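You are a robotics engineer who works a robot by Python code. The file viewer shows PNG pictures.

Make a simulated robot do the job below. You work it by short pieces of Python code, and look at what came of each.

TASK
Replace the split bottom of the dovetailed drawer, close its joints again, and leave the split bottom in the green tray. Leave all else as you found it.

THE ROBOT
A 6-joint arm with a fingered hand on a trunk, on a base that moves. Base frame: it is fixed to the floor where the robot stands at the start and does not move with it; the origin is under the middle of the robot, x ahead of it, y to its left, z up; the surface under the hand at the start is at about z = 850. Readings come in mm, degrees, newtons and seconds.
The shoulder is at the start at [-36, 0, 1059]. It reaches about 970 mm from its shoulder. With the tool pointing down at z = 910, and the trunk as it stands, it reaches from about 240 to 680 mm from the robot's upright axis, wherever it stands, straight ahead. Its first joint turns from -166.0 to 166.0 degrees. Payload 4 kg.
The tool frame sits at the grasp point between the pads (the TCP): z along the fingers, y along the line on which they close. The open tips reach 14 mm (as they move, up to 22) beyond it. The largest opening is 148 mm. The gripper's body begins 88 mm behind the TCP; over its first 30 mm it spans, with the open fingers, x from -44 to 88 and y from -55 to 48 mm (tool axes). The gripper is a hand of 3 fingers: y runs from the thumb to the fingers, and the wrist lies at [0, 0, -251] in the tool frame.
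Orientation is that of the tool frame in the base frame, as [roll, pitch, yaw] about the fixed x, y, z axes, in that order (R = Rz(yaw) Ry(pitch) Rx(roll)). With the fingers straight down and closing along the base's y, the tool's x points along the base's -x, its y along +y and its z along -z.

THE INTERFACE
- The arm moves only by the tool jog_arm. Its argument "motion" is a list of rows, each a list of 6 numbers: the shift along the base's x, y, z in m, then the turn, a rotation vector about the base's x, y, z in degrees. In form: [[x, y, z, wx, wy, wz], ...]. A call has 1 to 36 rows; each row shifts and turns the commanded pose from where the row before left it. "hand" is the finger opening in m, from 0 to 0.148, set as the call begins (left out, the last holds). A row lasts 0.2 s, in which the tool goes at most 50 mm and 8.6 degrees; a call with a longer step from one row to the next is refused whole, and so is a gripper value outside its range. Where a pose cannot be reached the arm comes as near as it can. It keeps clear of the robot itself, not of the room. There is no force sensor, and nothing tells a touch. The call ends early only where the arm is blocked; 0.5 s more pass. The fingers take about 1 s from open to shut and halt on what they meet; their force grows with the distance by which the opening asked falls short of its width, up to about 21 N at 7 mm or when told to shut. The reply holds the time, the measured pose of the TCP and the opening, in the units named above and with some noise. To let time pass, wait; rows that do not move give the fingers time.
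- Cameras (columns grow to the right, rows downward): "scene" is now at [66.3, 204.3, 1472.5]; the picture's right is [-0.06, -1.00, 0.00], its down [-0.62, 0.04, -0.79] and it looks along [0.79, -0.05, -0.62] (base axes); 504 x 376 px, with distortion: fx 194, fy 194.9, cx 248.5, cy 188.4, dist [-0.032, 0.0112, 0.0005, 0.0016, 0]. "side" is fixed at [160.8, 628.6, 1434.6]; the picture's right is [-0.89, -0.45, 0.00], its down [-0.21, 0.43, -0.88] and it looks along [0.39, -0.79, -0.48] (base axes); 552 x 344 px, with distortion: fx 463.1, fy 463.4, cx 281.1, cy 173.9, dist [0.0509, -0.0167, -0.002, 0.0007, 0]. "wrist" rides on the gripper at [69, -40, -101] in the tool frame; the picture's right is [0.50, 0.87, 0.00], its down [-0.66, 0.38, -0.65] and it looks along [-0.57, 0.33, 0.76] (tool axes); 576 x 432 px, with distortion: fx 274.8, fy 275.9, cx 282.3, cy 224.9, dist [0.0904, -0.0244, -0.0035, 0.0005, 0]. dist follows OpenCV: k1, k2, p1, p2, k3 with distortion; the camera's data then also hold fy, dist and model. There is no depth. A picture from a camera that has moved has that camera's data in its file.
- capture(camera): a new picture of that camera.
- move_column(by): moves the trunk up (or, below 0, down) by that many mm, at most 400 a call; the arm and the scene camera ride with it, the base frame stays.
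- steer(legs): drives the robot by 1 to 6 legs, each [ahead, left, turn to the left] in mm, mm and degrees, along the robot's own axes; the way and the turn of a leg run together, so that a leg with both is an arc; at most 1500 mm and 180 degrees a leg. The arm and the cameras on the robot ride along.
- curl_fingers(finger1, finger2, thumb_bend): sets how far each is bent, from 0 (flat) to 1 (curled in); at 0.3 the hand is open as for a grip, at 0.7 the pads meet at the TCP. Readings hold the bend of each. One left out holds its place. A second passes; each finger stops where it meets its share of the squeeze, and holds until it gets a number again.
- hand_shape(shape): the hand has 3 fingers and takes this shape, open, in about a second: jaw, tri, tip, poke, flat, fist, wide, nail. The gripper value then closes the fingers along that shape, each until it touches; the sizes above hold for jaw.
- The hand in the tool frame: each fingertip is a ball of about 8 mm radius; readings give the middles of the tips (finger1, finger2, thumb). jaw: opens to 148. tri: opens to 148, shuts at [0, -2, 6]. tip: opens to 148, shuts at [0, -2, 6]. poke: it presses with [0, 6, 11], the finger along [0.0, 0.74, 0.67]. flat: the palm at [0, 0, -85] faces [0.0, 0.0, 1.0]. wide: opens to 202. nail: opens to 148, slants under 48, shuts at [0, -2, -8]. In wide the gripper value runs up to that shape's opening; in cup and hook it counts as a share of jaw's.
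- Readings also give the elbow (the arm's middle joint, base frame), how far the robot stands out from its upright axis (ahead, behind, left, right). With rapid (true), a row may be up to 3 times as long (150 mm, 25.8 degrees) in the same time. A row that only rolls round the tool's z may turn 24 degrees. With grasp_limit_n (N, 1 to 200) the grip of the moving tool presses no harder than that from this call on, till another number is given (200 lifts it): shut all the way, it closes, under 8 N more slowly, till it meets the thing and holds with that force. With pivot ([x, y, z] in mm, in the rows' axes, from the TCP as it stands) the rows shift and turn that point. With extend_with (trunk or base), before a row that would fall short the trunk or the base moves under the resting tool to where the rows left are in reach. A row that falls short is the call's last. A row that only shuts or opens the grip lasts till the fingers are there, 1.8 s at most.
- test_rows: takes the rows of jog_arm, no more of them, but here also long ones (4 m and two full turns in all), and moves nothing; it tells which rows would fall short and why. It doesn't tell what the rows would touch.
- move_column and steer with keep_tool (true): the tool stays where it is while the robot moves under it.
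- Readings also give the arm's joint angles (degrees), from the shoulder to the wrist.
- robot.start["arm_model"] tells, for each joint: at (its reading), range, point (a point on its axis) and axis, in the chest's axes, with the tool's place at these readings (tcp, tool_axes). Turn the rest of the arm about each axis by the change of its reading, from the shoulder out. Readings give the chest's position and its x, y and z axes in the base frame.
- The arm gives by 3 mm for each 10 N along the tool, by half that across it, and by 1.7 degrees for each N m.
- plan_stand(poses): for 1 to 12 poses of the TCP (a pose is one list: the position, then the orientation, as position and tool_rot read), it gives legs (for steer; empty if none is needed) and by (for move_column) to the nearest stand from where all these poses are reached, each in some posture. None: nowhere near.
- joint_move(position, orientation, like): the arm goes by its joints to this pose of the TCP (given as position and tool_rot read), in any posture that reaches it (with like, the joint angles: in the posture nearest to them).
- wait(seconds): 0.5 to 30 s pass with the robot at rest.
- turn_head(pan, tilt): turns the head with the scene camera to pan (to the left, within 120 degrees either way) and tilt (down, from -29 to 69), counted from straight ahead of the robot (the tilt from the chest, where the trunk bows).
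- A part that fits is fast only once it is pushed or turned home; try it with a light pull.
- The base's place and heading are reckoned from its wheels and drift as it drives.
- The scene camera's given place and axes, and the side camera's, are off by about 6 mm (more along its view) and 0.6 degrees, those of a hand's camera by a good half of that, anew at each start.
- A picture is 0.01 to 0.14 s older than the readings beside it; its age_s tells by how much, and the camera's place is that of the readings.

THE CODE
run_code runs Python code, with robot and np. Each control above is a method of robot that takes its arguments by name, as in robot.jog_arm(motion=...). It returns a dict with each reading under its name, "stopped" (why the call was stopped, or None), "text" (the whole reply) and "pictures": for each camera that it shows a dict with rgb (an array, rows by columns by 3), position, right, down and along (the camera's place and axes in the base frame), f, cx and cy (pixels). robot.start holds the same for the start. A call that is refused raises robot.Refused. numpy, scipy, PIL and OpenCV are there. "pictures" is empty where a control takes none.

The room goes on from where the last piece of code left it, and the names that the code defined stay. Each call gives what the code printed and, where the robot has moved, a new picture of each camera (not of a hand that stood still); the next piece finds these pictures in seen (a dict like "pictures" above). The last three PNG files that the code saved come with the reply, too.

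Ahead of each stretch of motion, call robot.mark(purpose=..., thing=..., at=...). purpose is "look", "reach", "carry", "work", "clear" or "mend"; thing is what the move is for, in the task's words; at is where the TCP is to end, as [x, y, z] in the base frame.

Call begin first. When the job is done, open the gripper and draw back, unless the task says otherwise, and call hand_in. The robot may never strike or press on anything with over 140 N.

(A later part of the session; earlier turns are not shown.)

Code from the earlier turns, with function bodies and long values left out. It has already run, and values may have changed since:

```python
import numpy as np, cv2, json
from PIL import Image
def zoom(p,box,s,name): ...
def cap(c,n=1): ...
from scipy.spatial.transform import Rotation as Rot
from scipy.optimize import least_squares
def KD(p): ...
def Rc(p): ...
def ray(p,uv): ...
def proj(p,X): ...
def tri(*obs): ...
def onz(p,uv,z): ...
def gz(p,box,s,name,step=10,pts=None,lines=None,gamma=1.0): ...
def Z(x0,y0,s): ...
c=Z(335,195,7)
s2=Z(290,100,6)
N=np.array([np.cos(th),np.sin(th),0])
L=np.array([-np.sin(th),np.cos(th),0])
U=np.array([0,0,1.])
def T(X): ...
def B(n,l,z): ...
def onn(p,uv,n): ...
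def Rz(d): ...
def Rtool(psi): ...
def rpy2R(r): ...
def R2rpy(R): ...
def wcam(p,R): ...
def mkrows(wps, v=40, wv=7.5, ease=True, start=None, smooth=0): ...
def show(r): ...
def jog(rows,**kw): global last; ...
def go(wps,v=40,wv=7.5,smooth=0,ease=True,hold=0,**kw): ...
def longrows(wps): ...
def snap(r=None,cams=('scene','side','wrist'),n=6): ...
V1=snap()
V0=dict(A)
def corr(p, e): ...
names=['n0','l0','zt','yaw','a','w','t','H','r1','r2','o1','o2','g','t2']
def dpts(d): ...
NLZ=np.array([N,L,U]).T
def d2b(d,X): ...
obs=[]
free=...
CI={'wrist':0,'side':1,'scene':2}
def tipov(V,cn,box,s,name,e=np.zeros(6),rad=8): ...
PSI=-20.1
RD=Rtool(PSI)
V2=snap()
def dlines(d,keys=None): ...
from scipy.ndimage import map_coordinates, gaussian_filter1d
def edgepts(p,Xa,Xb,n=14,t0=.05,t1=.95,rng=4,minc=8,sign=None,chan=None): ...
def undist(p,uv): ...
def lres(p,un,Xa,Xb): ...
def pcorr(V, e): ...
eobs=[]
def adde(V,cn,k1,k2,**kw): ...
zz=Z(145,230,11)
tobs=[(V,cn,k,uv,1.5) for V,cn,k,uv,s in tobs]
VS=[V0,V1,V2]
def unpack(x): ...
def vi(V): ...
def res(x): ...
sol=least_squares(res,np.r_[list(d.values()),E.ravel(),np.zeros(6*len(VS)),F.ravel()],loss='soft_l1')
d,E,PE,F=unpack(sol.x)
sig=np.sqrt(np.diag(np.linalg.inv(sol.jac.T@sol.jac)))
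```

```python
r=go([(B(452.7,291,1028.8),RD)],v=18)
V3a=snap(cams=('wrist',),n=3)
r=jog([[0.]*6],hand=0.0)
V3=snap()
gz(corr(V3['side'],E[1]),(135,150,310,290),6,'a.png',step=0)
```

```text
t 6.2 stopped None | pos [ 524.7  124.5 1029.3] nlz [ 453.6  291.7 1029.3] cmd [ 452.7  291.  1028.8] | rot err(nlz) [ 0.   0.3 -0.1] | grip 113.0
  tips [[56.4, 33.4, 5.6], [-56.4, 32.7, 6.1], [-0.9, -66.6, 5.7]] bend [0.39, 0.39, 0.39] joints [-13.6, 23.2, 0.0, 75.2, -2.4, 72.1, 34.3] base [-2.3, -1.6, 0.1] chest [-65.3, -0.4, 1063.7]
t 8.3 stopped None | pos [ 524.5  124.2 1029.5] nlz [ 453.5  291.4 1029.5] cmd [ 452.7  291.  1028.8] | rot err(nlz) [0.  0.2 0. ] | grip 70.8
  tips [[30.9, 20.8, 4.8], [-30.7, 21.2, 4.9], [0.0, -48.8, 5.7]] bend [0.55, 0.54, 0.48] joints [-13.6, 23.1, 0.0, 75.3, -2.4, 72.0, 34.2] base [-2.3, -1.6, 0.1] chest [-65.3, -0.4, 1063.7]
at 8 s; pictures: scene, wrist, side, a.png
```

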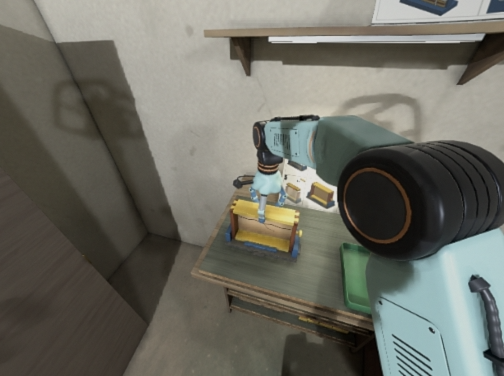

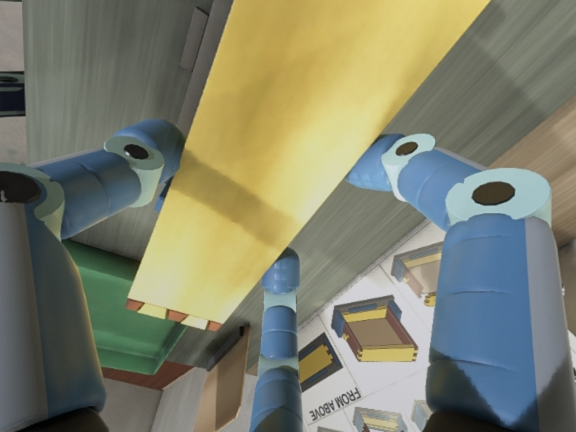

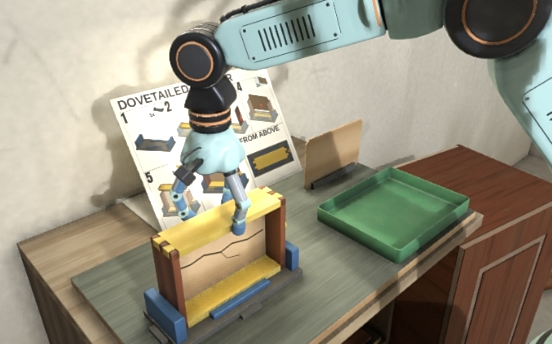

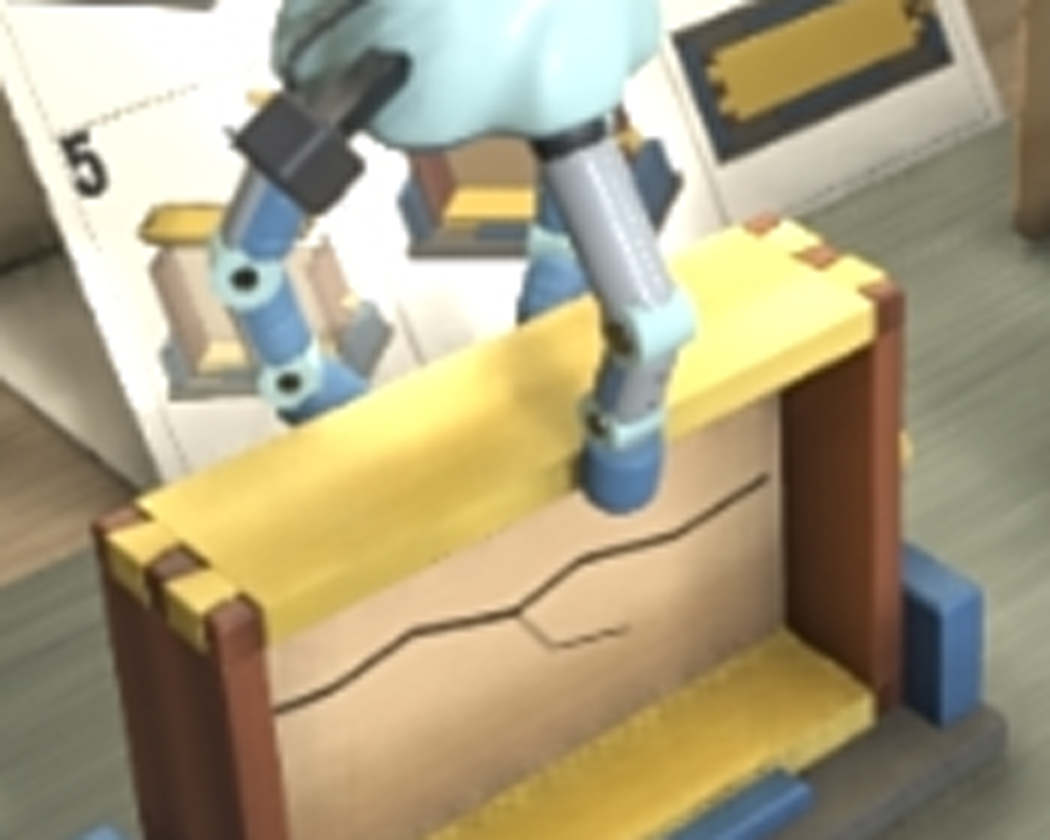

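```python
robot.mark(purpose='work',thing='top side of the dovetailed drawer (pull its joints open)',at=B(453.5,291,1047).tolist())
r=go([(B(452.7,291,1046.8),RD)],v=2.2,ease=False)
V4=snap()
gz(corr(V4['side'],E[1]),(135,150,310,344),5,'a.png',step=0,lines=dlines(d))
```

```text
t 10.4 stopped None | pos [ 526.5  122.9 1046. ] nlz [ 455.8  290.8 1046. ] cmd [ 452.7  291.  1046.8] | rot err(nlz) [0.  0.2 0. ] | grip 60.5
  tips [[14.3, 18.3, 1.3], [-14.8, 18.0, 1.8], [0.0, -47.1, 6.3]] bend [0.64, 0.64, 0.49] joints [-13.6, 22.7, 0.0, 73.2, -2.4, 74.5, 34.2] base [-2.3, -1.6, 0.1] chest [-65.3, -0.4, 1063.7]
at 10 s; pictures: scene, wrist, side, a.png
```

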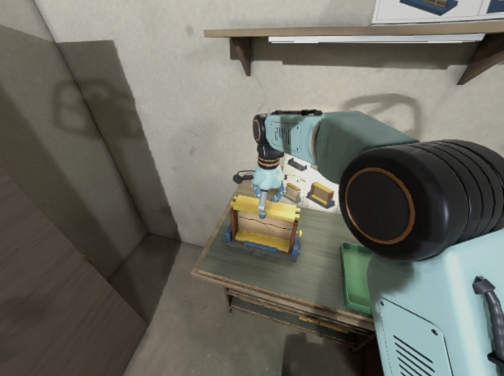

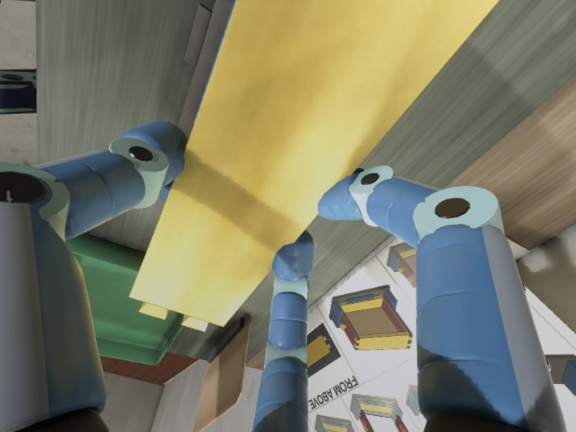

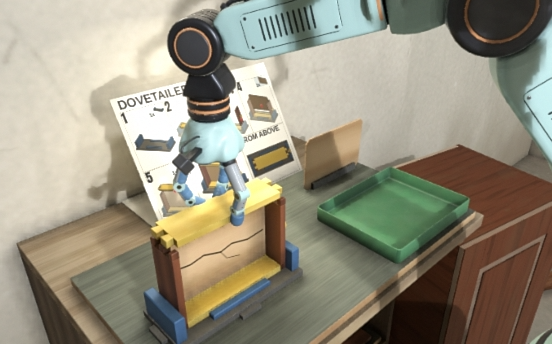

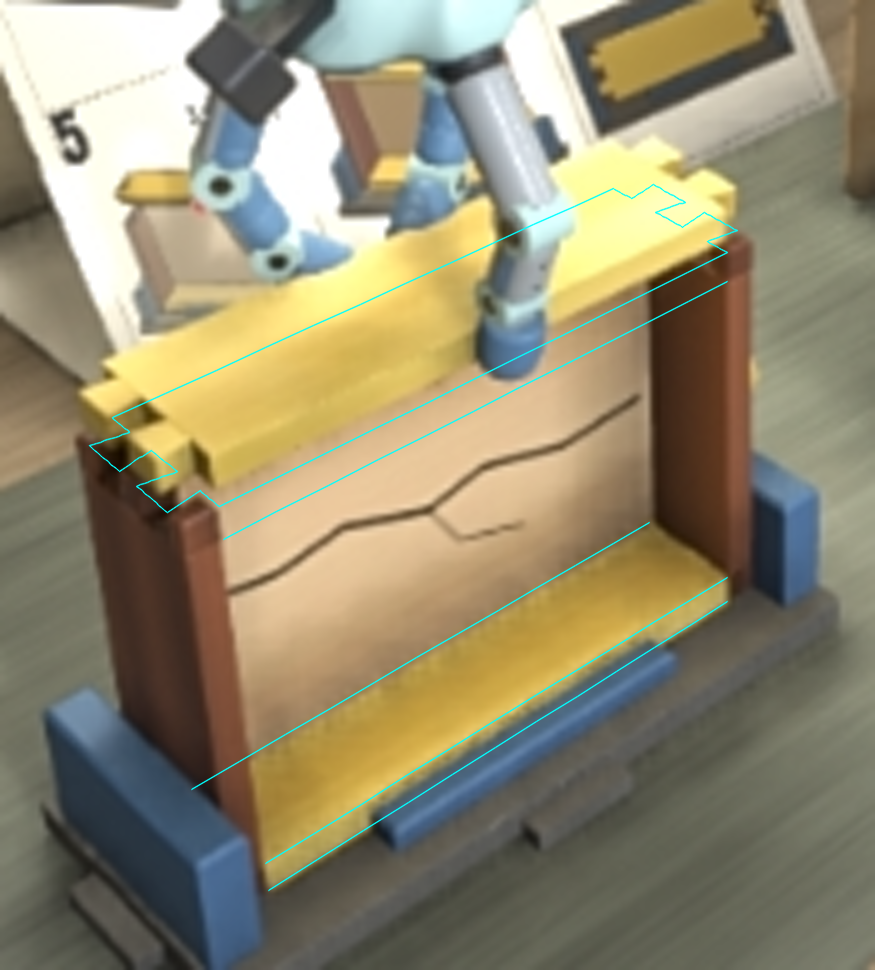

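```python
gz(V4['wrist'],(100,110,420,350),3.6,'a.png',step=20)
gz(V3['wrist'],(100,110,420,350),3.6,'b.png',step=20)
gz(V4['side'],(145,165,290,260),8,'c.png',step=0)
```

```text
at 10 s; pictures: a.png, b.png, c.png
```

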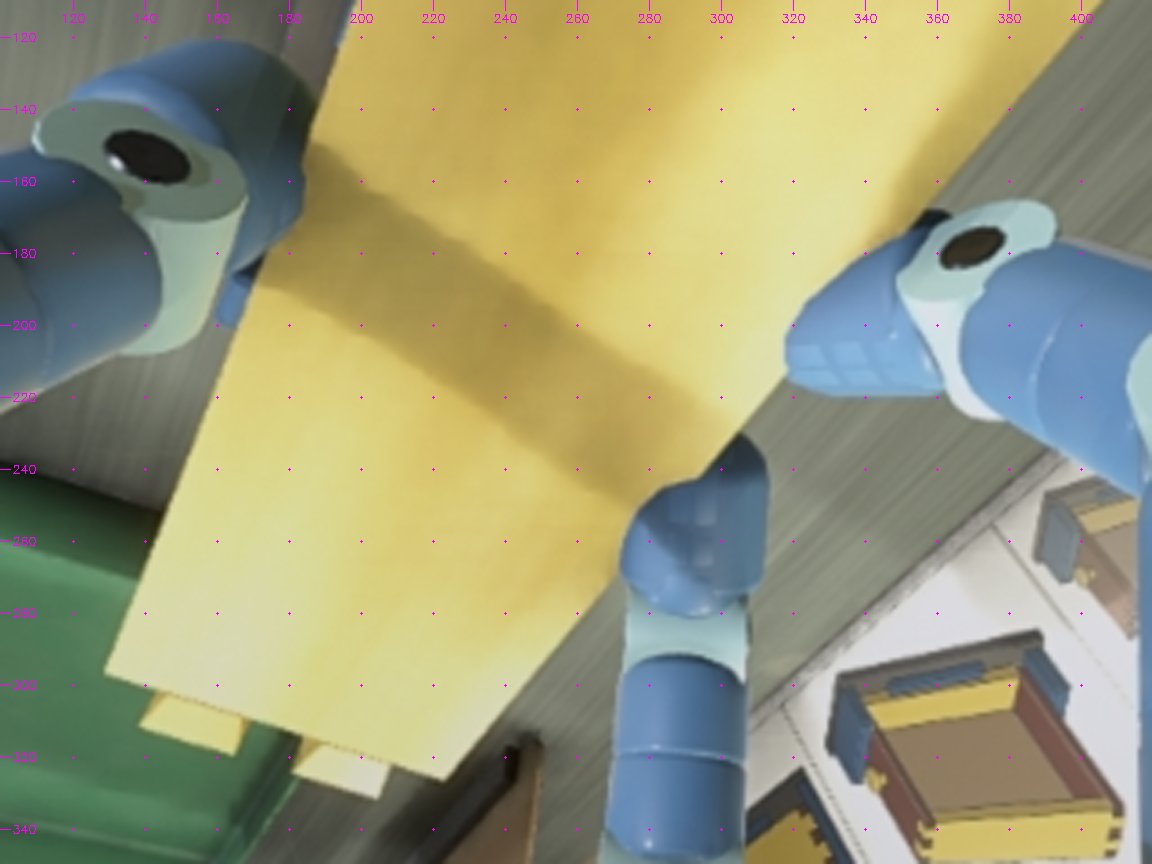

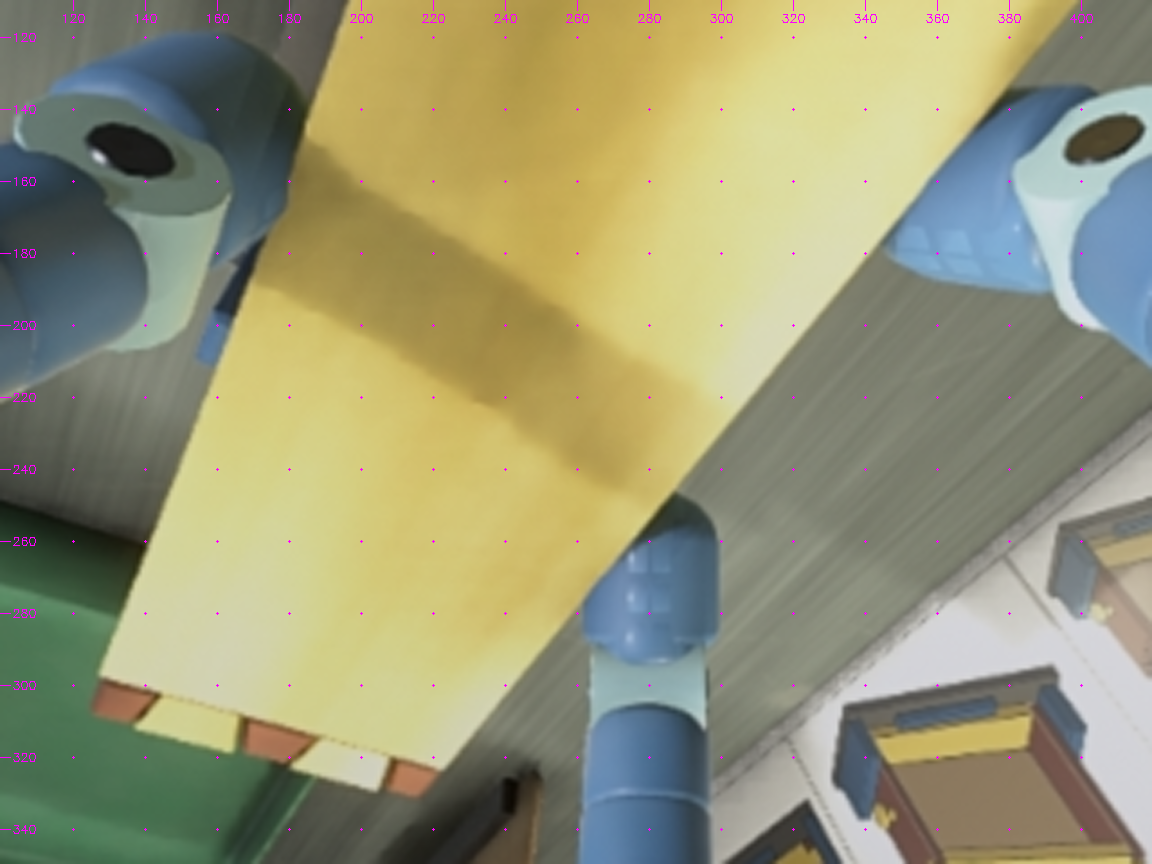

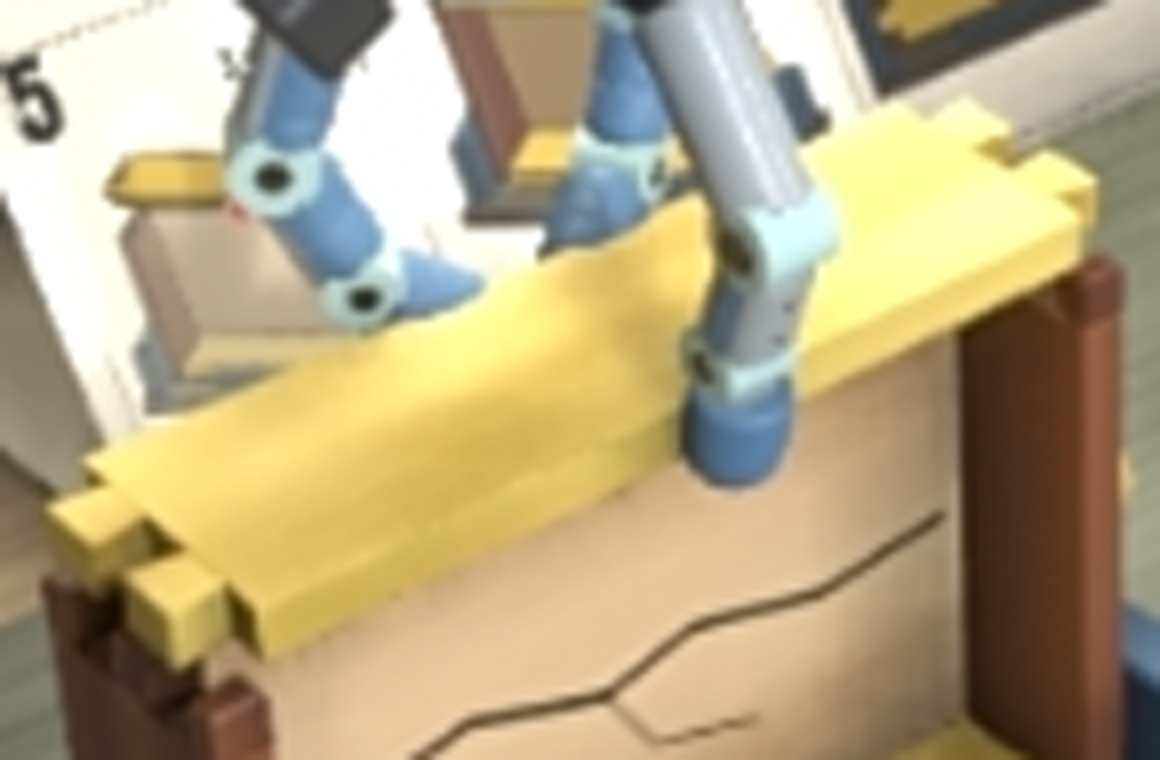

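```python
def cam(V,cn): return corr(V[cn],E[CI[cn]])
BP=dpts(d)
def pose2b(x,X):  # x: n,l,z, rot about n,l,z (deg) applied on top of the drawer's yaw
    return (np.atleast_2d(X)@(Rot.from_rotvec(x[3:],degrees=True).as_matrix()@Rz(d['yaw'])).T+x[:3])@NLZ.T
def fitpose(x0,P,pts=(),edges=(),iters=(5,2.5),prior=None,verbose=True):
    x=np.array(x0,float)
    for rng in iters:
        eo=[]
        for e in edges:
            p,k1,k2=e[:3]; kw=dict(rng=rng); kw.update(e[3] if len(e)>3 else {}); wgt=kw.pop('s',.5)
            q=edgepts(p,pose2b(x,P[k1])[0],pose2b(x,P[k2])[0],**kw)
            if len(q): eo.append((p,k1,k2,undist(p,q),wgt))
        def f(y):
            r=[]
            for p,k,uv,s in pts: r+=list((proj(p,pose2b(y,P[k]))[0]-uv)/s)
            for p,k1,k2,un,s in eo: r+=list(lres(p,un,pose2b(y,P[k1])[0],pose2b(y,P[k2])[0])/s)
            if prior is not None: r+=list((y-np.array(x0))/prior)
            return np.array(r)
        s=least_squares(f,x,loss='cauchy'); x=s.x
    if verbose:
        for p,k,uv,sg in pts: print('  ',k,(proj(p,pose2b(x,P[k]))[0]-uv).round(1),end='')
        print()
        for p,k1,k2,un,sg in eo: print('  ',k1,k2,lres(p,un,pose2b(x,P[k1])[0],pose2b(x,P[k2])[0]).round(1).tolist())
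        print('pose',x.round(2),'+-',np.sqrt(np.diag(np.linalg.pinv(s.jac.T@s.jac))).round(2))
    return x
def intool(V,x):
    c=V['R'].T@(pose2b(x,[0,0,0])[0]-V['tcp']); return c.round(2)
z4=Z(100,110,3.6)
w3=cam(V3,'wrist'); w4=cam(V4,'wrist')
x3=fitpose([441.4,291,1028.6,0,0,0],BP,pts=[(w3,k,z4(*uv),.5) for k,uv in {'SNR':(99,676),'SFR':(441,771),'-o1R':(134,728),'-o2R':(236,753),'+o2R':(289,769),'+o1R':(383,792)}.items()],edges=[(w3,'SNL','SNR',dict(n=24)),(w3,'SFL','SFR',dict(n=24))])
x4=fitpose([443,291,1046,0,0,0],BP,pts=[(w4,k,z4(*uv),.5) for k,uv in {'SNR':(104,671),'SFR':(445,781),'-o1R':(138,725),'-o2R':(236,756),'+o2R':(292,773),'+o1R':(378,800)}.items()],edges=[(w4,'SNL','SNR',dict(n=24)),(w4,'SFL','SFR',dict(n=24))],iters=(8,2.5))
print(intool(V3,x3),intool(V4,x4))
```

```text
SNR [-0.5  0.2]   SFR [0.2 0.2]   -o1R [-0.4 -0.3]   -o2R [-0.9 -0.1]   +o2R [-0.3 -0.5]   +o1R [-1.6 -0.3]
   SNL SNR [-0.0, -0.0, 0.1, 0.2, -0.0, -0.0, -0.8, -1.0, 0.0, 0.1, 0.0, 0.0, 0.1, 0.1, 0.1, 0.2, 0.3, 0.1, 0.2]
   SFL SFR [-0.1, -0.1, 0.0, 0.0, 0.3, 0.1, 0.0, -0.1, -0.1, -0.0, -0.1, -0.0, 0.0, -0.0, -0.0, 0.1, 0.0, 0.1, 0.1, 0.1, 0.1, 0.0, 0.0]
pose [ 4.39380e+02  2.89620e+02  1.02917e+03 -0.00000e+00 -4.60000e-01
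 -1.00000e-02] +- [0.06 0.7  0.2  0.14 0.5  0.05]
   SNR [-0.1  0.5]   SFR [-0.5  0.1]   -o1R [-0.1 -0.1]   -o2R [-0.1 -0.5]   +o2R [-0.6 -0.6]   +o1R [ 0.1 -0.4]
   SNL SNR [-0.0, 0.0, 0.1, 0.1, 0.0, -0.2, -1.4, -0.0, -0.0, -0.1, -0.0, -0.1, -0.0, 0.2, 0.2, 0.1, 0.1, 0.1]
   SFL SFR [-0.1, -0.1, -0.0, 0.0, 0.0, 0.1, -0.1, -0.0, -0.1, 0.4, 0.3, 0.1, 0.1, 0.1, 0.1, 0.1, -0.0, 0.0]
pose [ 4.40270e+02  2.90280e+02  1.04654e+03  1.90000e-01 -2.95000e+00
  9.00000e-02] +- [0.07 0.7  0.18 0.14 0.52 0.05]
[ -1.92 -14.06   0.38] [ -0.72 -15.51  -0.48]
at 10 s; pictures: none, as the robot has not moved
```

```python
gz(V1['wrist'],(400,180,470,250),10,'a.png')
gz(V0['side'],(40,250,130,344),8,'b.png')
# plane sweep of the mat's texture between two wrist views
def ortho(p,nr,lr,z,res=1.0):
    nn,ll=np.meshgrid(np.arange(nr[1],nr[0],-res),np.arange(lr[1],lr[0],-res),indexing='ij')
    X=nn.reshape(-1,1)*N+ll.reshape(-1,1)*L+z*U
    q=proj(p,X).astype(np.float32).reshape(nn.shape+(2,))
    return cv2.remap(p['rgb'],q[...,0],q[...,1],cv2.INTER_CUBIC)
def hp(im):
    g=im.astype(np.float32).mean(2); g=cv2.GaussianBlur(g,(0,0),1)-cv2.GaussianBlur(g,(0,0),5); g=g[6:-6,6:-6]; return (g-g.mean())/g.std()
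for nm,pa,pb,nr,lr in [('V1/V0',cam(V1,'wrist'),cam(V0,'wrist'),(320,380),(60,150)),('V1/V2',cam(V1,'wrist'),cam(V2,'wrist'),(290,370),(130,230)),('V1/side',cam(V1,'wrist'),cam(V0,'side'),(290,370),(100,230)),('V0/side',cam(V0,'wrist'),cam(V0,'side'),(330,450),(50,130))]:
    print(nm,[(z,round(float((hp(ortho(pa,nr,lr,z))*hp(ortho(pb,nr,lr,z))).mean()),2)) for z in range(858,882,2)])
im=np.hstack([ortho(cam(V0,'side'),(250,700),(-300,480),870),ortho(cam(V0,'scene'),(250,700),(-300,480),870)])
Image.fromarray(im).save('c.png')
```

```text
V1/V0 [(858, 0.52), (860, 0.63), (862, 0.74), (864, 0.8), (866, 0.78), (868, 0.71), (870, 0.56), (872, 0.4), (874, 0.31), (876, 0.28), (878, 0.28), (880, 0.27)]
V1/V2 [(858, -0.05), (860, -0.05), (862, -0.04), (864, -0.04), (866, -0.04), (868, -0.05), (870, -0.06), (872, -0.06), (874, -0.06), (876, -0.06), (878, -0.06), (880, -0.06)]
V1/side [(858, -0.15), (860, -0.21), (862, -0.2), (864, -0.09), (866, 0.05), (868, 0.11), (870, 0.03), (872, -0.09), (874, -0.12), (876, -0.04), (878, 0.08), (880, 0.12)]
V0/side [(858, -0.14), (860, -0.06), (862, 0.04), (864, 0.26), (866, 0.57), (868, 0.71), (870, 0.53), (872, 0.2), (874, -0.02), (876, -0.17), (878, -0.34), (880, -0.43)]
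at 10 s; pictures: a.png, b.png, c.png
```

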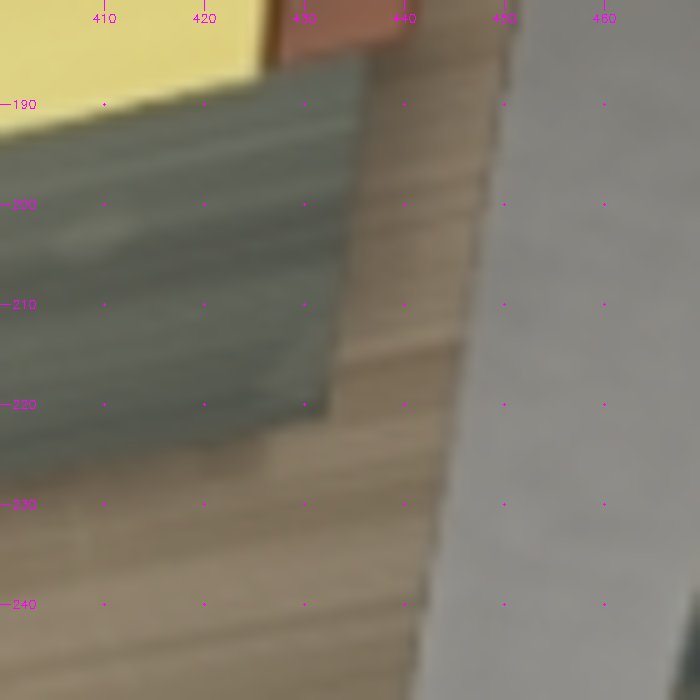

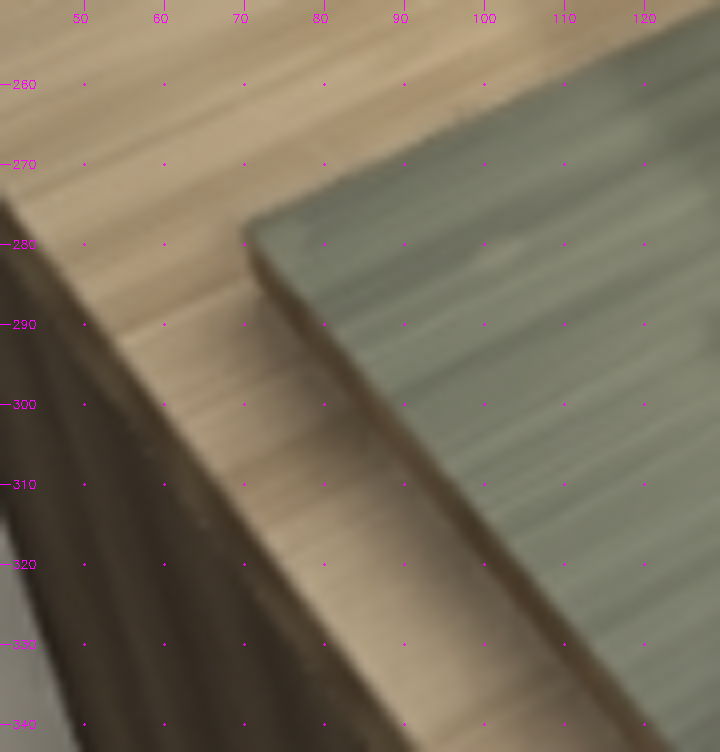

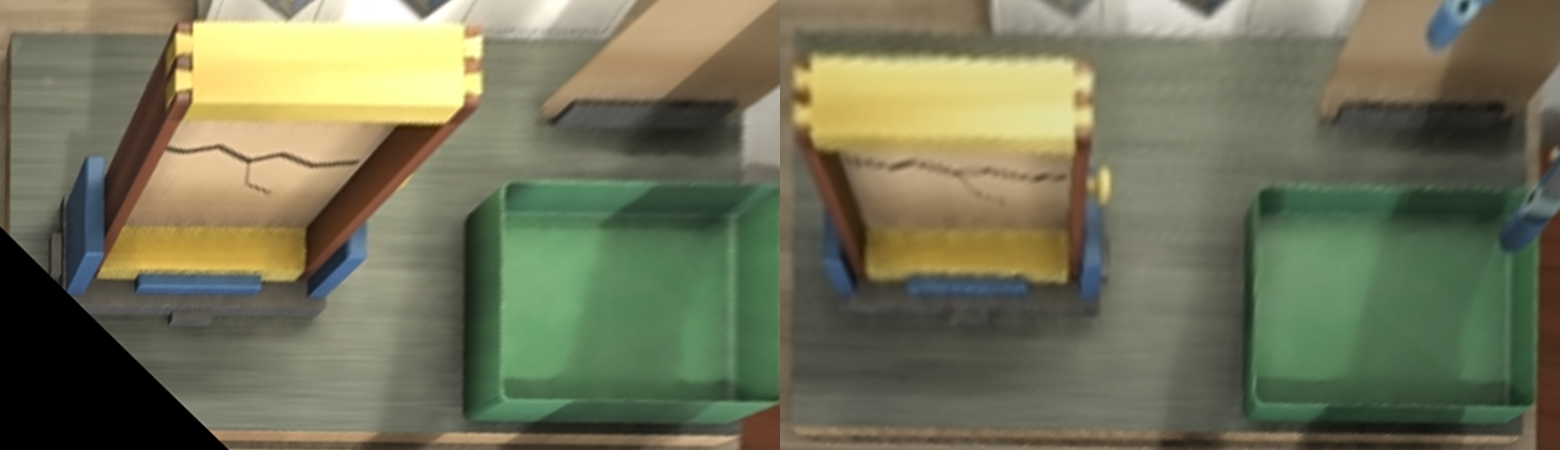

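```python
robot.mark(purpose='carry',thing='top side of the dovetailed drawer (set it aside)',at=B(334,165,883).tolist())
rows=mkrows([(B(450,288,1062),RD),(B(345,190,1058),RD),(B(334,165,1000),RD),(B(334,165,893),RD)],v=26,smooth=20)
rows+=[[0,0,-.005,0,0,0],[0,0,-.003,0,0,0],[0,0,-.0025,0,0,0]]
r=jog(rows)
V5=snap()
gz(V5['side'],(230,200,400,344),6,'a.png',step=0)
```

```text
t 14.3 stopped None | pos [371.3  44.7 885.2] nlz [335.4 165.5 885.2] cmd [334.  165.  882.5] | rot err(nlz) [0.  0.2 0. ] | grip 60.1
  tips [[14.6, 18.6, 0.0], [-14.8, 18.0, 1.8], [0.0, -47.1, 6.3]] bend [0.64, 0.64, 0.49] joints [-6.5, 12.0, 0.0, 121.8, -1.8, 36.3, 28.0] base [-2.3, -1.6, 0.1] chest [-65.3, -0.4, 1063.7]
at 14 s; pictures: scene, wrist, side, a.png
```

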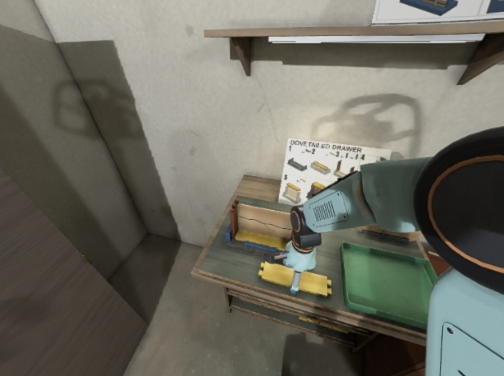

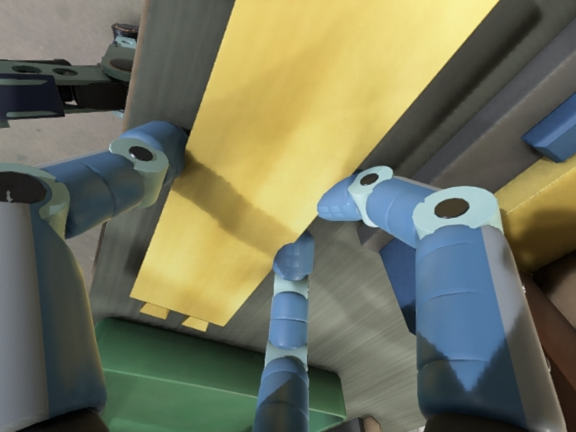

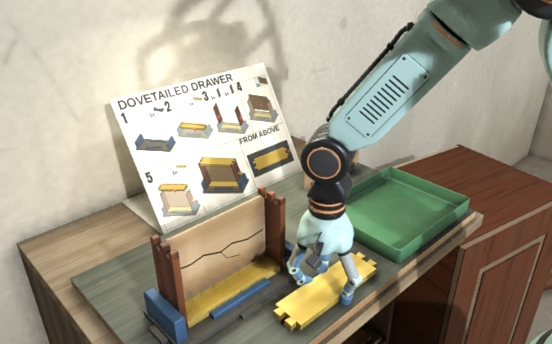

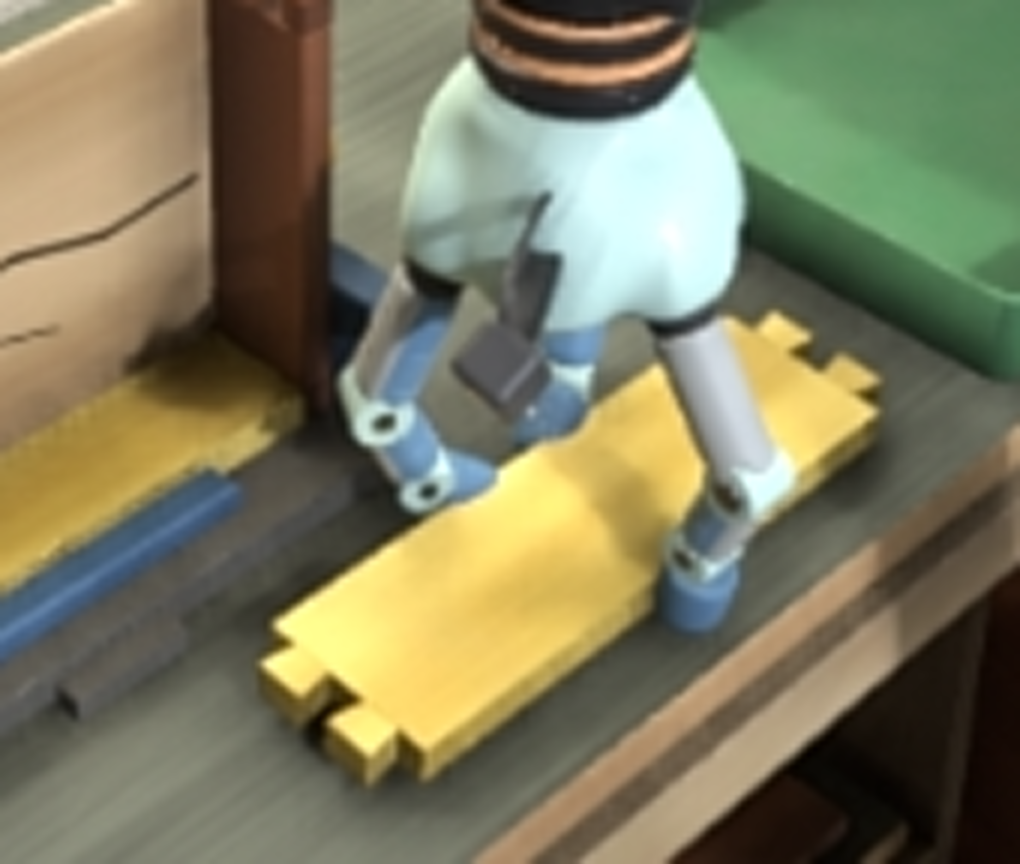

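```python
robot.mark(purpose='clear',thing='top side of the dovetailed drawer',at=B(334,165,885).tolist())
r=jog([[0,0,.001,0,0,0],[0,0,.001,0,0,0],[0.]*6],hand=0.108)
V6=snap()
gz(V6['wrist'],(100,110,420,350),3.6,'a.png',step=20)
gz(V6['side'],(135,175,310,344),6,'b.png',step=0)
```

```text
t 15.3 stopped None | pos [372.   44.  885.7] nlz [336.3 165.1 885.7] cmd [334.  165.  884.5] | rot err(nlz) [0.  0.2 0. ] | grip 109.3
  tips [[59.6, 33.7, 4.3], [-62.5, 34.6, 4.1], [0.3, -63.5, 3.9]] bend [0.37, 0.36, 0.42] joints [-6.5, 11.9, 0.0, 121.7, -1.8, 36.5, 28.0] base [-2.3, -1.6, 0.1] chest [-65.3, -0.4, 1063.7]
at 15 s; pictures: scene, wrist, side, a.png, b.png
```

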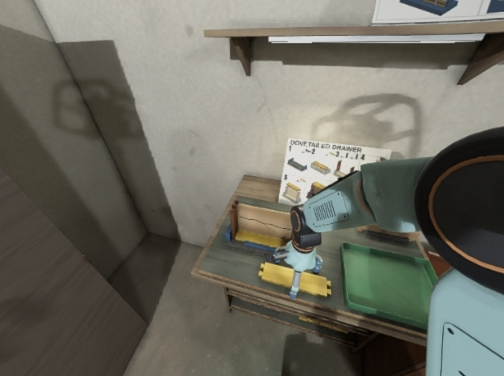

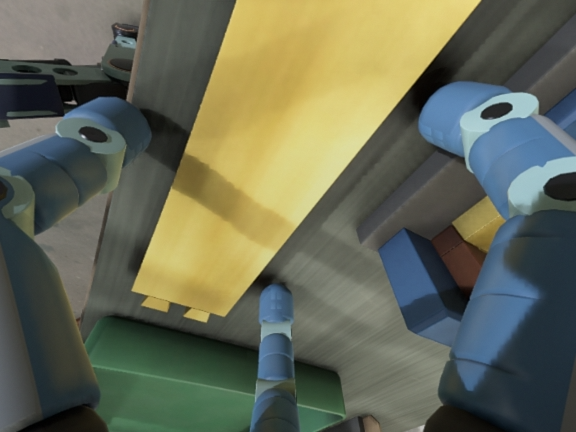

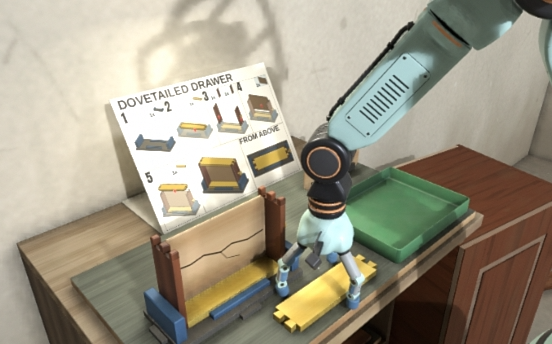

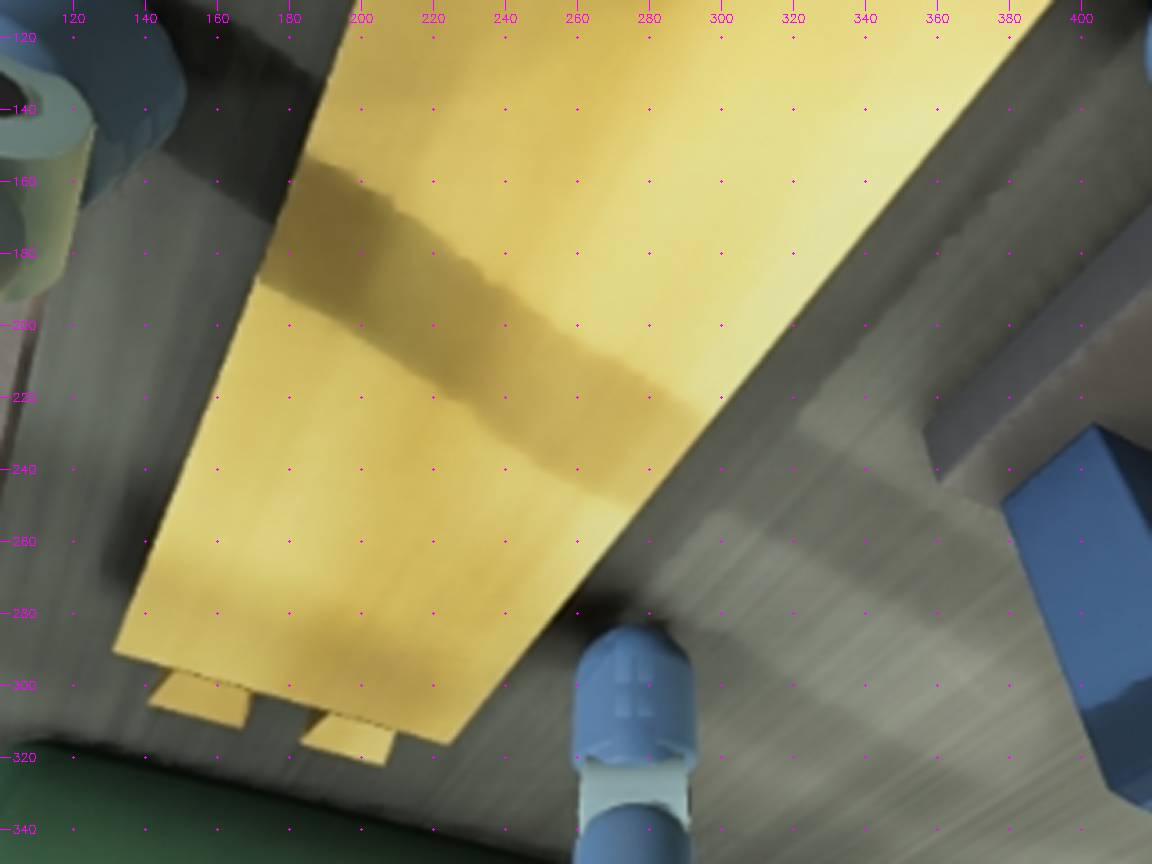

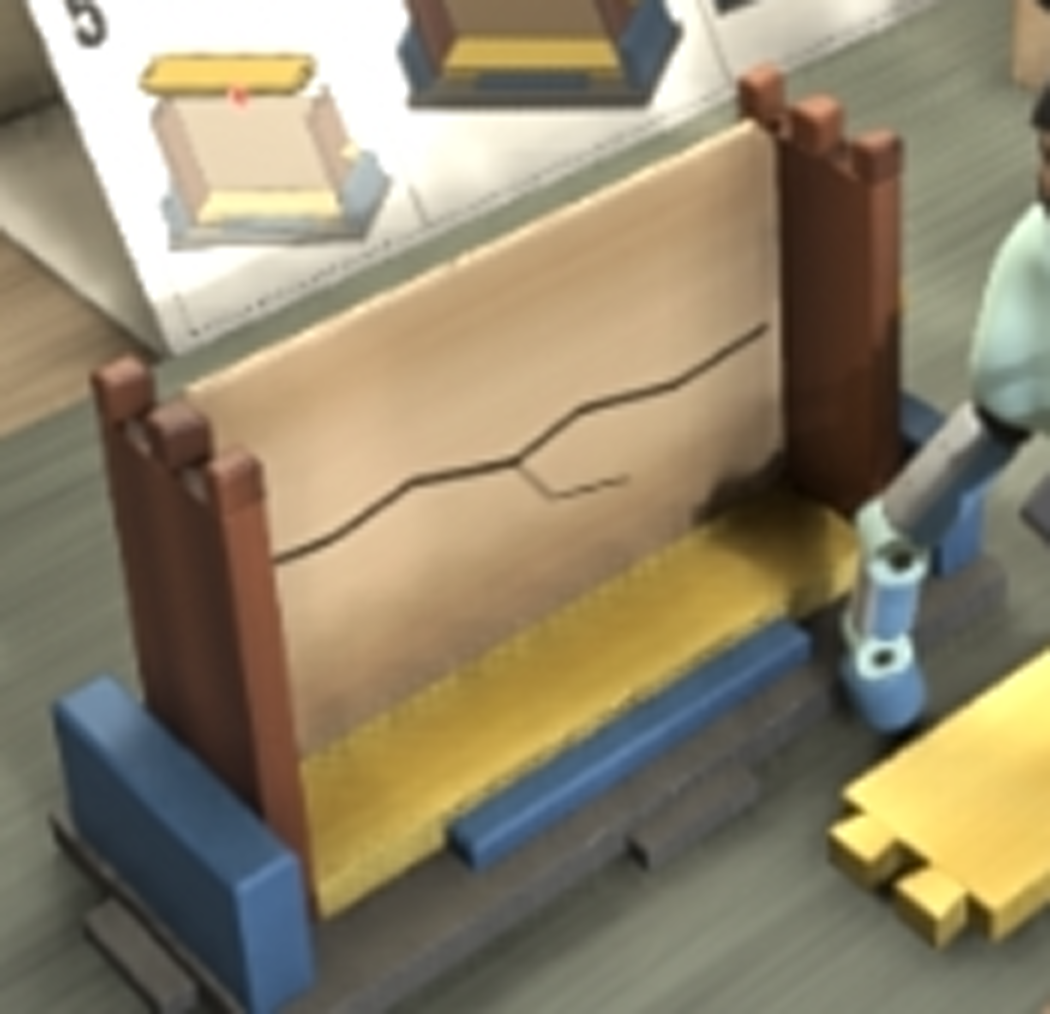

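```python
w6=cam(V6,'wrist'); s6=cam(V6,'side')
x6=fitpose([321,165,882,0,0,0],BP,pts=[(w6,k,z4(*uv),.5) for k,uv in {'SNR':(112,652),'SFR':(450,746),'-o1R':(146,704),'-o2R':(245,729),'+o2R':(299,743),'+o1R':(385,767)}.items()],edges=[(w6,'SNL','SNR',dict(n=24)),(w6,'SFL','SFR',dict(n=24))],iters=(8,2.5),prior=[9,9,9,.05,.05,3])
print(intool(V6,x6))
x6s=fitpose(x6,BP,edges=[(s6,'SNL','SNR',dict(n=24)),(s6,'SFL','SFR',dict(n=24)),(s6,'SNlL','SNlR',dict(n=24))],iters=(2,),prior=[.1,9,9,.05,.05,3])
s6z=Z(135,175,6)
for uv in [(186,391),(745,121),(772,133)]:
    print(T(onn(s6,s6z(*uv),455.5)))
def blines(x):
    Ls=[('SNL','SNR'),('SFL','SFR'),('SNlL','SNlR')]
    for k in 'LR':
        ch=['SN','-r1','-o1','-o2','-r2','+r2','+o2','+o1','+r1','SF']
        Ls+=[(ch[i]+k,ch[i+1]+k) for i in range(len(ch)-1)]
    return [(pose2b(x,BP[i])[0],pose2b(x,BP[j])[0]) for i,j in Ls]
gz(s6,(260,240,390,340),8,'a.png',step=0,lines=blines(x6))
gz(s6,(240,180,300,230),16,'b.png',step=0)
```

```text
SNR [-0.2  0.1]   SFR [-0.6  0. ]   -o1R [-0.2 -0.5]   -o2R [-0.6 -0.3]   +o2R [-0.6 -0.2]   +o1R [-0.2 -0.4]
   SNL SNR [-0.1, -0.1, -0.0, -0.0, 0.0, 0.0, -0.0, -0.0, -0.3, 0.1, 0.2, 0.1, 0.1, 0.2, 0.2, 0.2, 0.1, 0.1, 0.1]
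   SFL SFR [-0.0, -0.1, -0.1, -0.1, 0.0, 0.1, -0.0, 0.1, 0.0, 0.1, 0.0, 0.0, 0.1, 0.1, 0.1, 0.1, 0.0, 0.0, 0.0, 0.1, 0.1, 0.2, 0.2]
pose [ 3.2137e+02  1.6322e+02  8.7853e+02 -0.0000e+00  0.0000e+00 -7.0000e-02] +- [0.04 0.43 0.12 0.05 0.05 0.04]
[ -2.02 -14.85   7.22]

   SNL SNR [0.0, 0.2, 0.2, 0.2, 0.1, 0.3, 0.3, 0.2, 0.3, -0.1, -0.1, -0.6, 1.6, -0.6, 1.2, 0.1, 0.1, 0.1, 0.1]
   SFL SFR [-0.1, -0.1, -0.2, -0.0, -0.1, -0.1, -0.1, -0.1, -0.1, -0.1, -0.2, -0.1, -0.1, 0.0, 0.0, -0.0, -0.1, -0.1, -0.1, -0.1, 0.1, -0.2]
   SNlL SNlR [-0.0, -0.0, 0.0, 0.0, -0.0, 0.0, 0.0, 0.0, -0.0, 0.1, -0.0, -0.0, -0.0, -0.0, 0.9, -0.1, 2.4, 1.3, -0.0, -0.1, 0.0, 0.0, 0.0]
pose [ 3.2136e+02  1.6378e+02  8.8151e+02 -0.0000e+00 -0.0000e+00 -3.0000e-02] +- [0.1  9.03 0.31 0.05 0.05 0.15]
[ 455.5  384.  1022.9]
[ 455.5  201.6 1022.7]
[ 455.5  191.4 1014.4]
at 15 s; pictures: a.png, b.png
```

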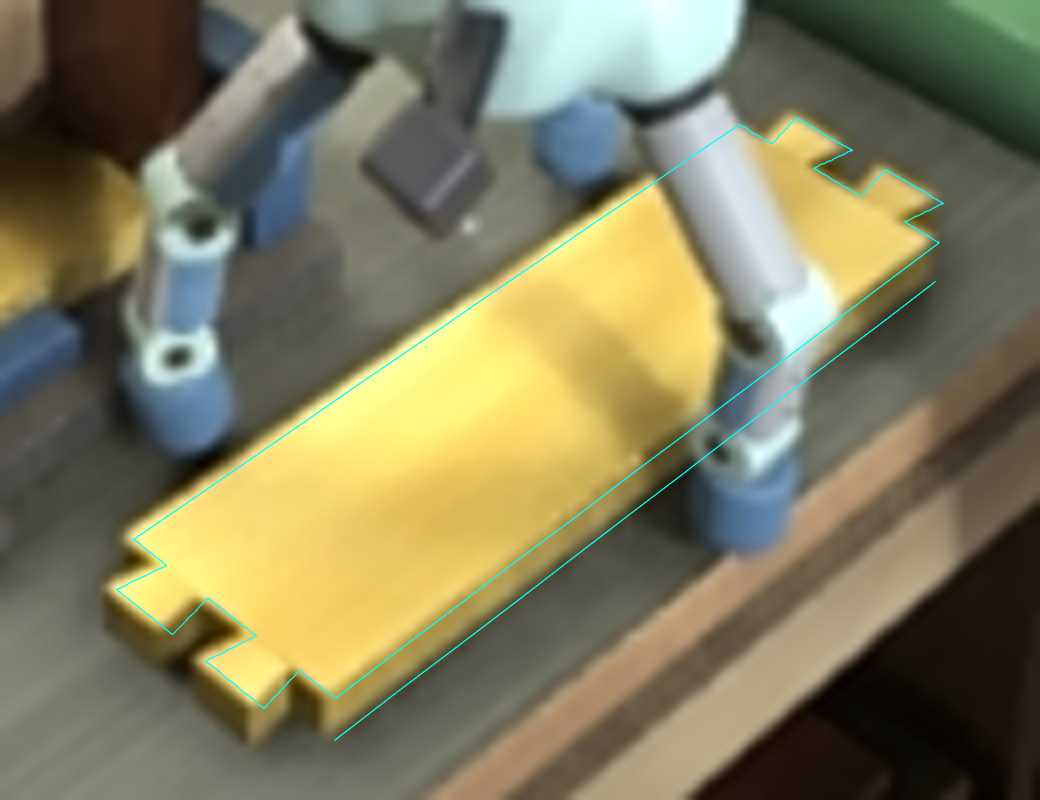

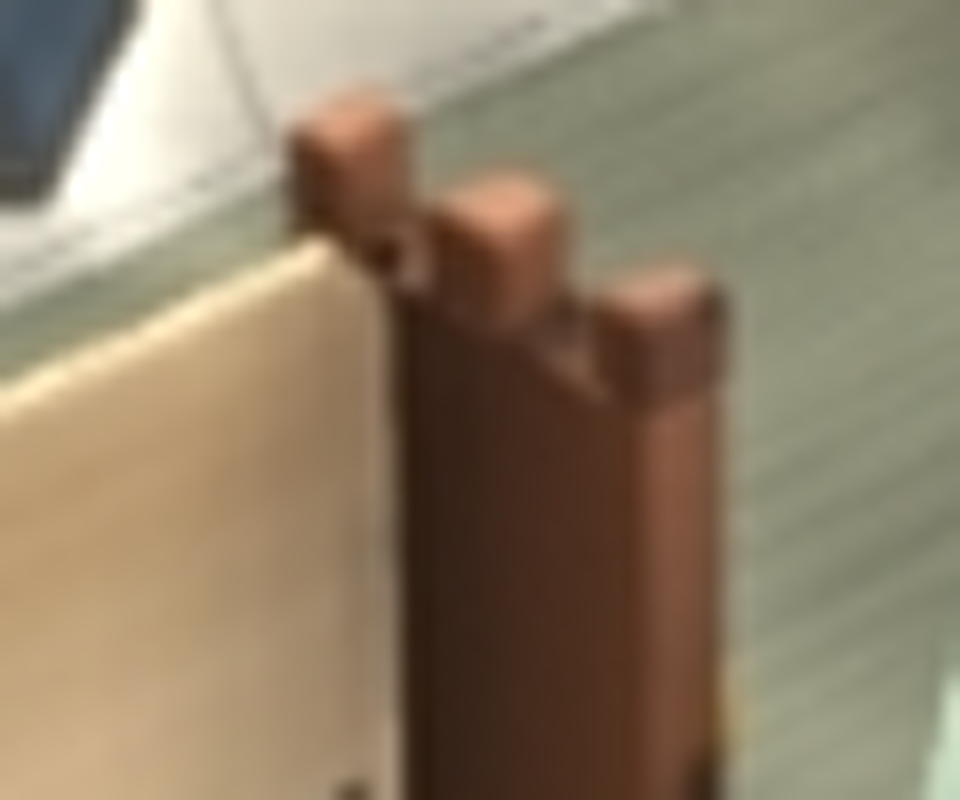

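```python
robot.mark(purpose='reach',thing='split bottom',at=B(459,291,1012).tolist())
r=go([(B(336,170,1030),RD),(B(375,215,1066),RD),(B(459,291,1062),RD)],v=34,smooth=25)
V7=snap()
gz(V7['wrist'],(130,150,330,330),5.5,'a.png',step=10)
```

```text
t 18.2 stopped None | pos [ 530.   122.5 1061.7] nlz [ 459.2  291.6 1061.7] cmd [ 459.  291. 1062.] | rot err(nlz) [-0.1  0.3 -0. ] | grip 110.9
  tips [[53.9, 30.3, 5.8], [-54.2, 30.8, 5.7], [0.4, -62.0, 5.8]] bend [0.41, 0.41, 0.4] joints [-13.4, 23.1, 0.0, 69.9, -2.3, 77.5, 33.9] base [-2.3, -1.6, 0.1] chest [-65.4, -0.5, 1063.7]
at 18 s; pictures: scene, wrist, side, a.png
```

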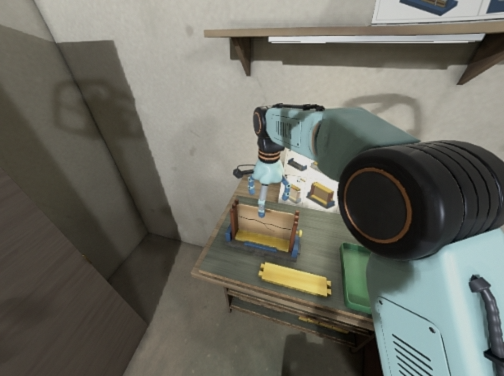

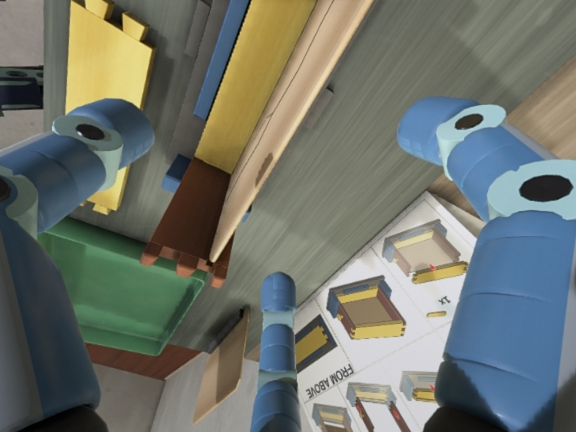

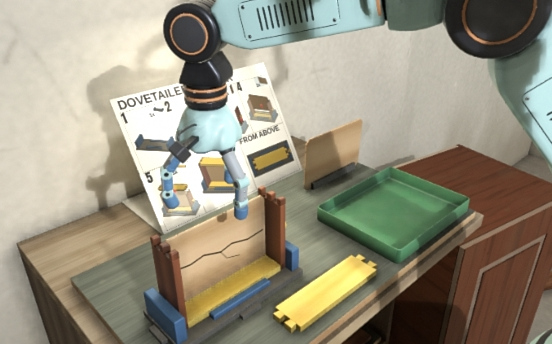

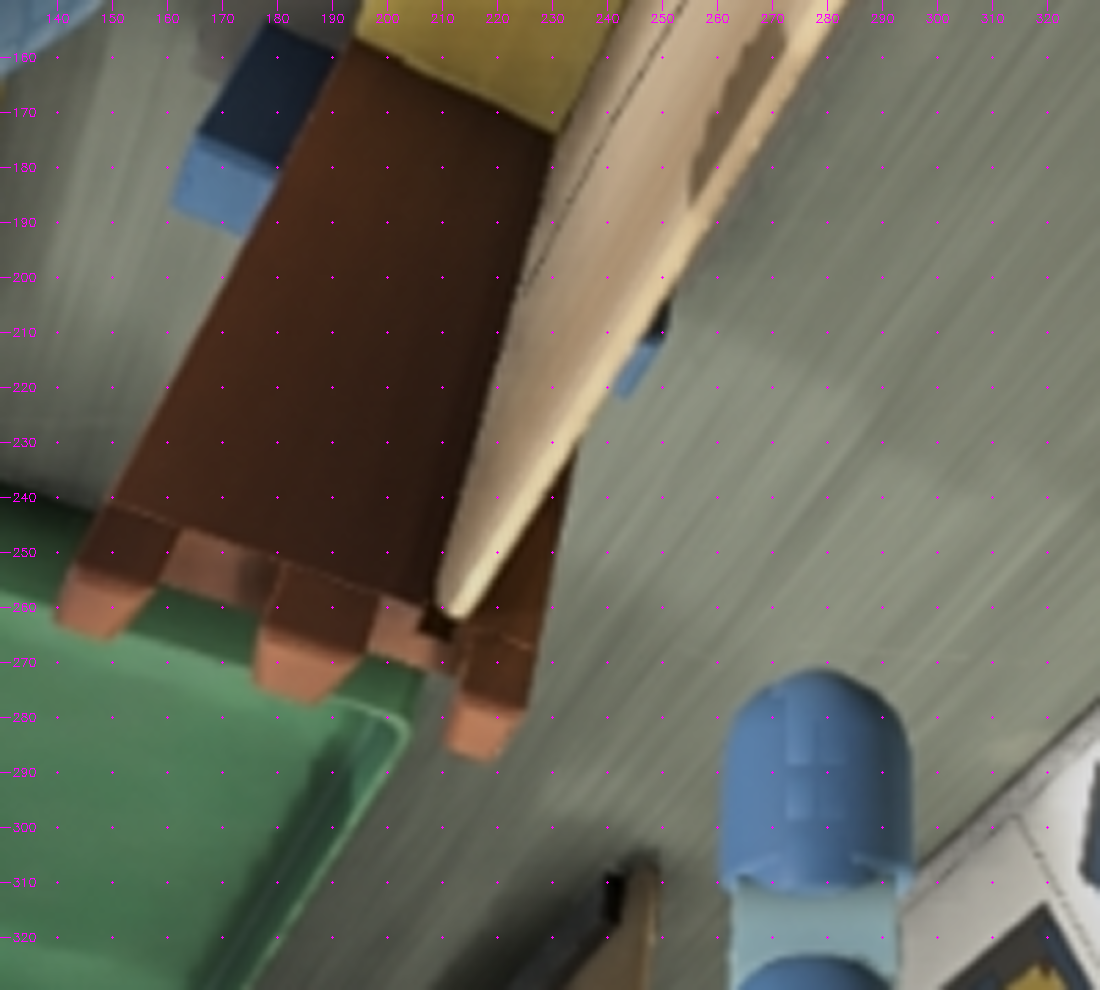

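```python
w7=cam(V7,'wrist')
gz(w7,(135,232,235,292),11,'a.png',step=10,gamma=.7)
gz(w7,(190,0,390,180),5,'b.png',step=10)
```

```text
at 18 s; pictures: a.png, b.png
```

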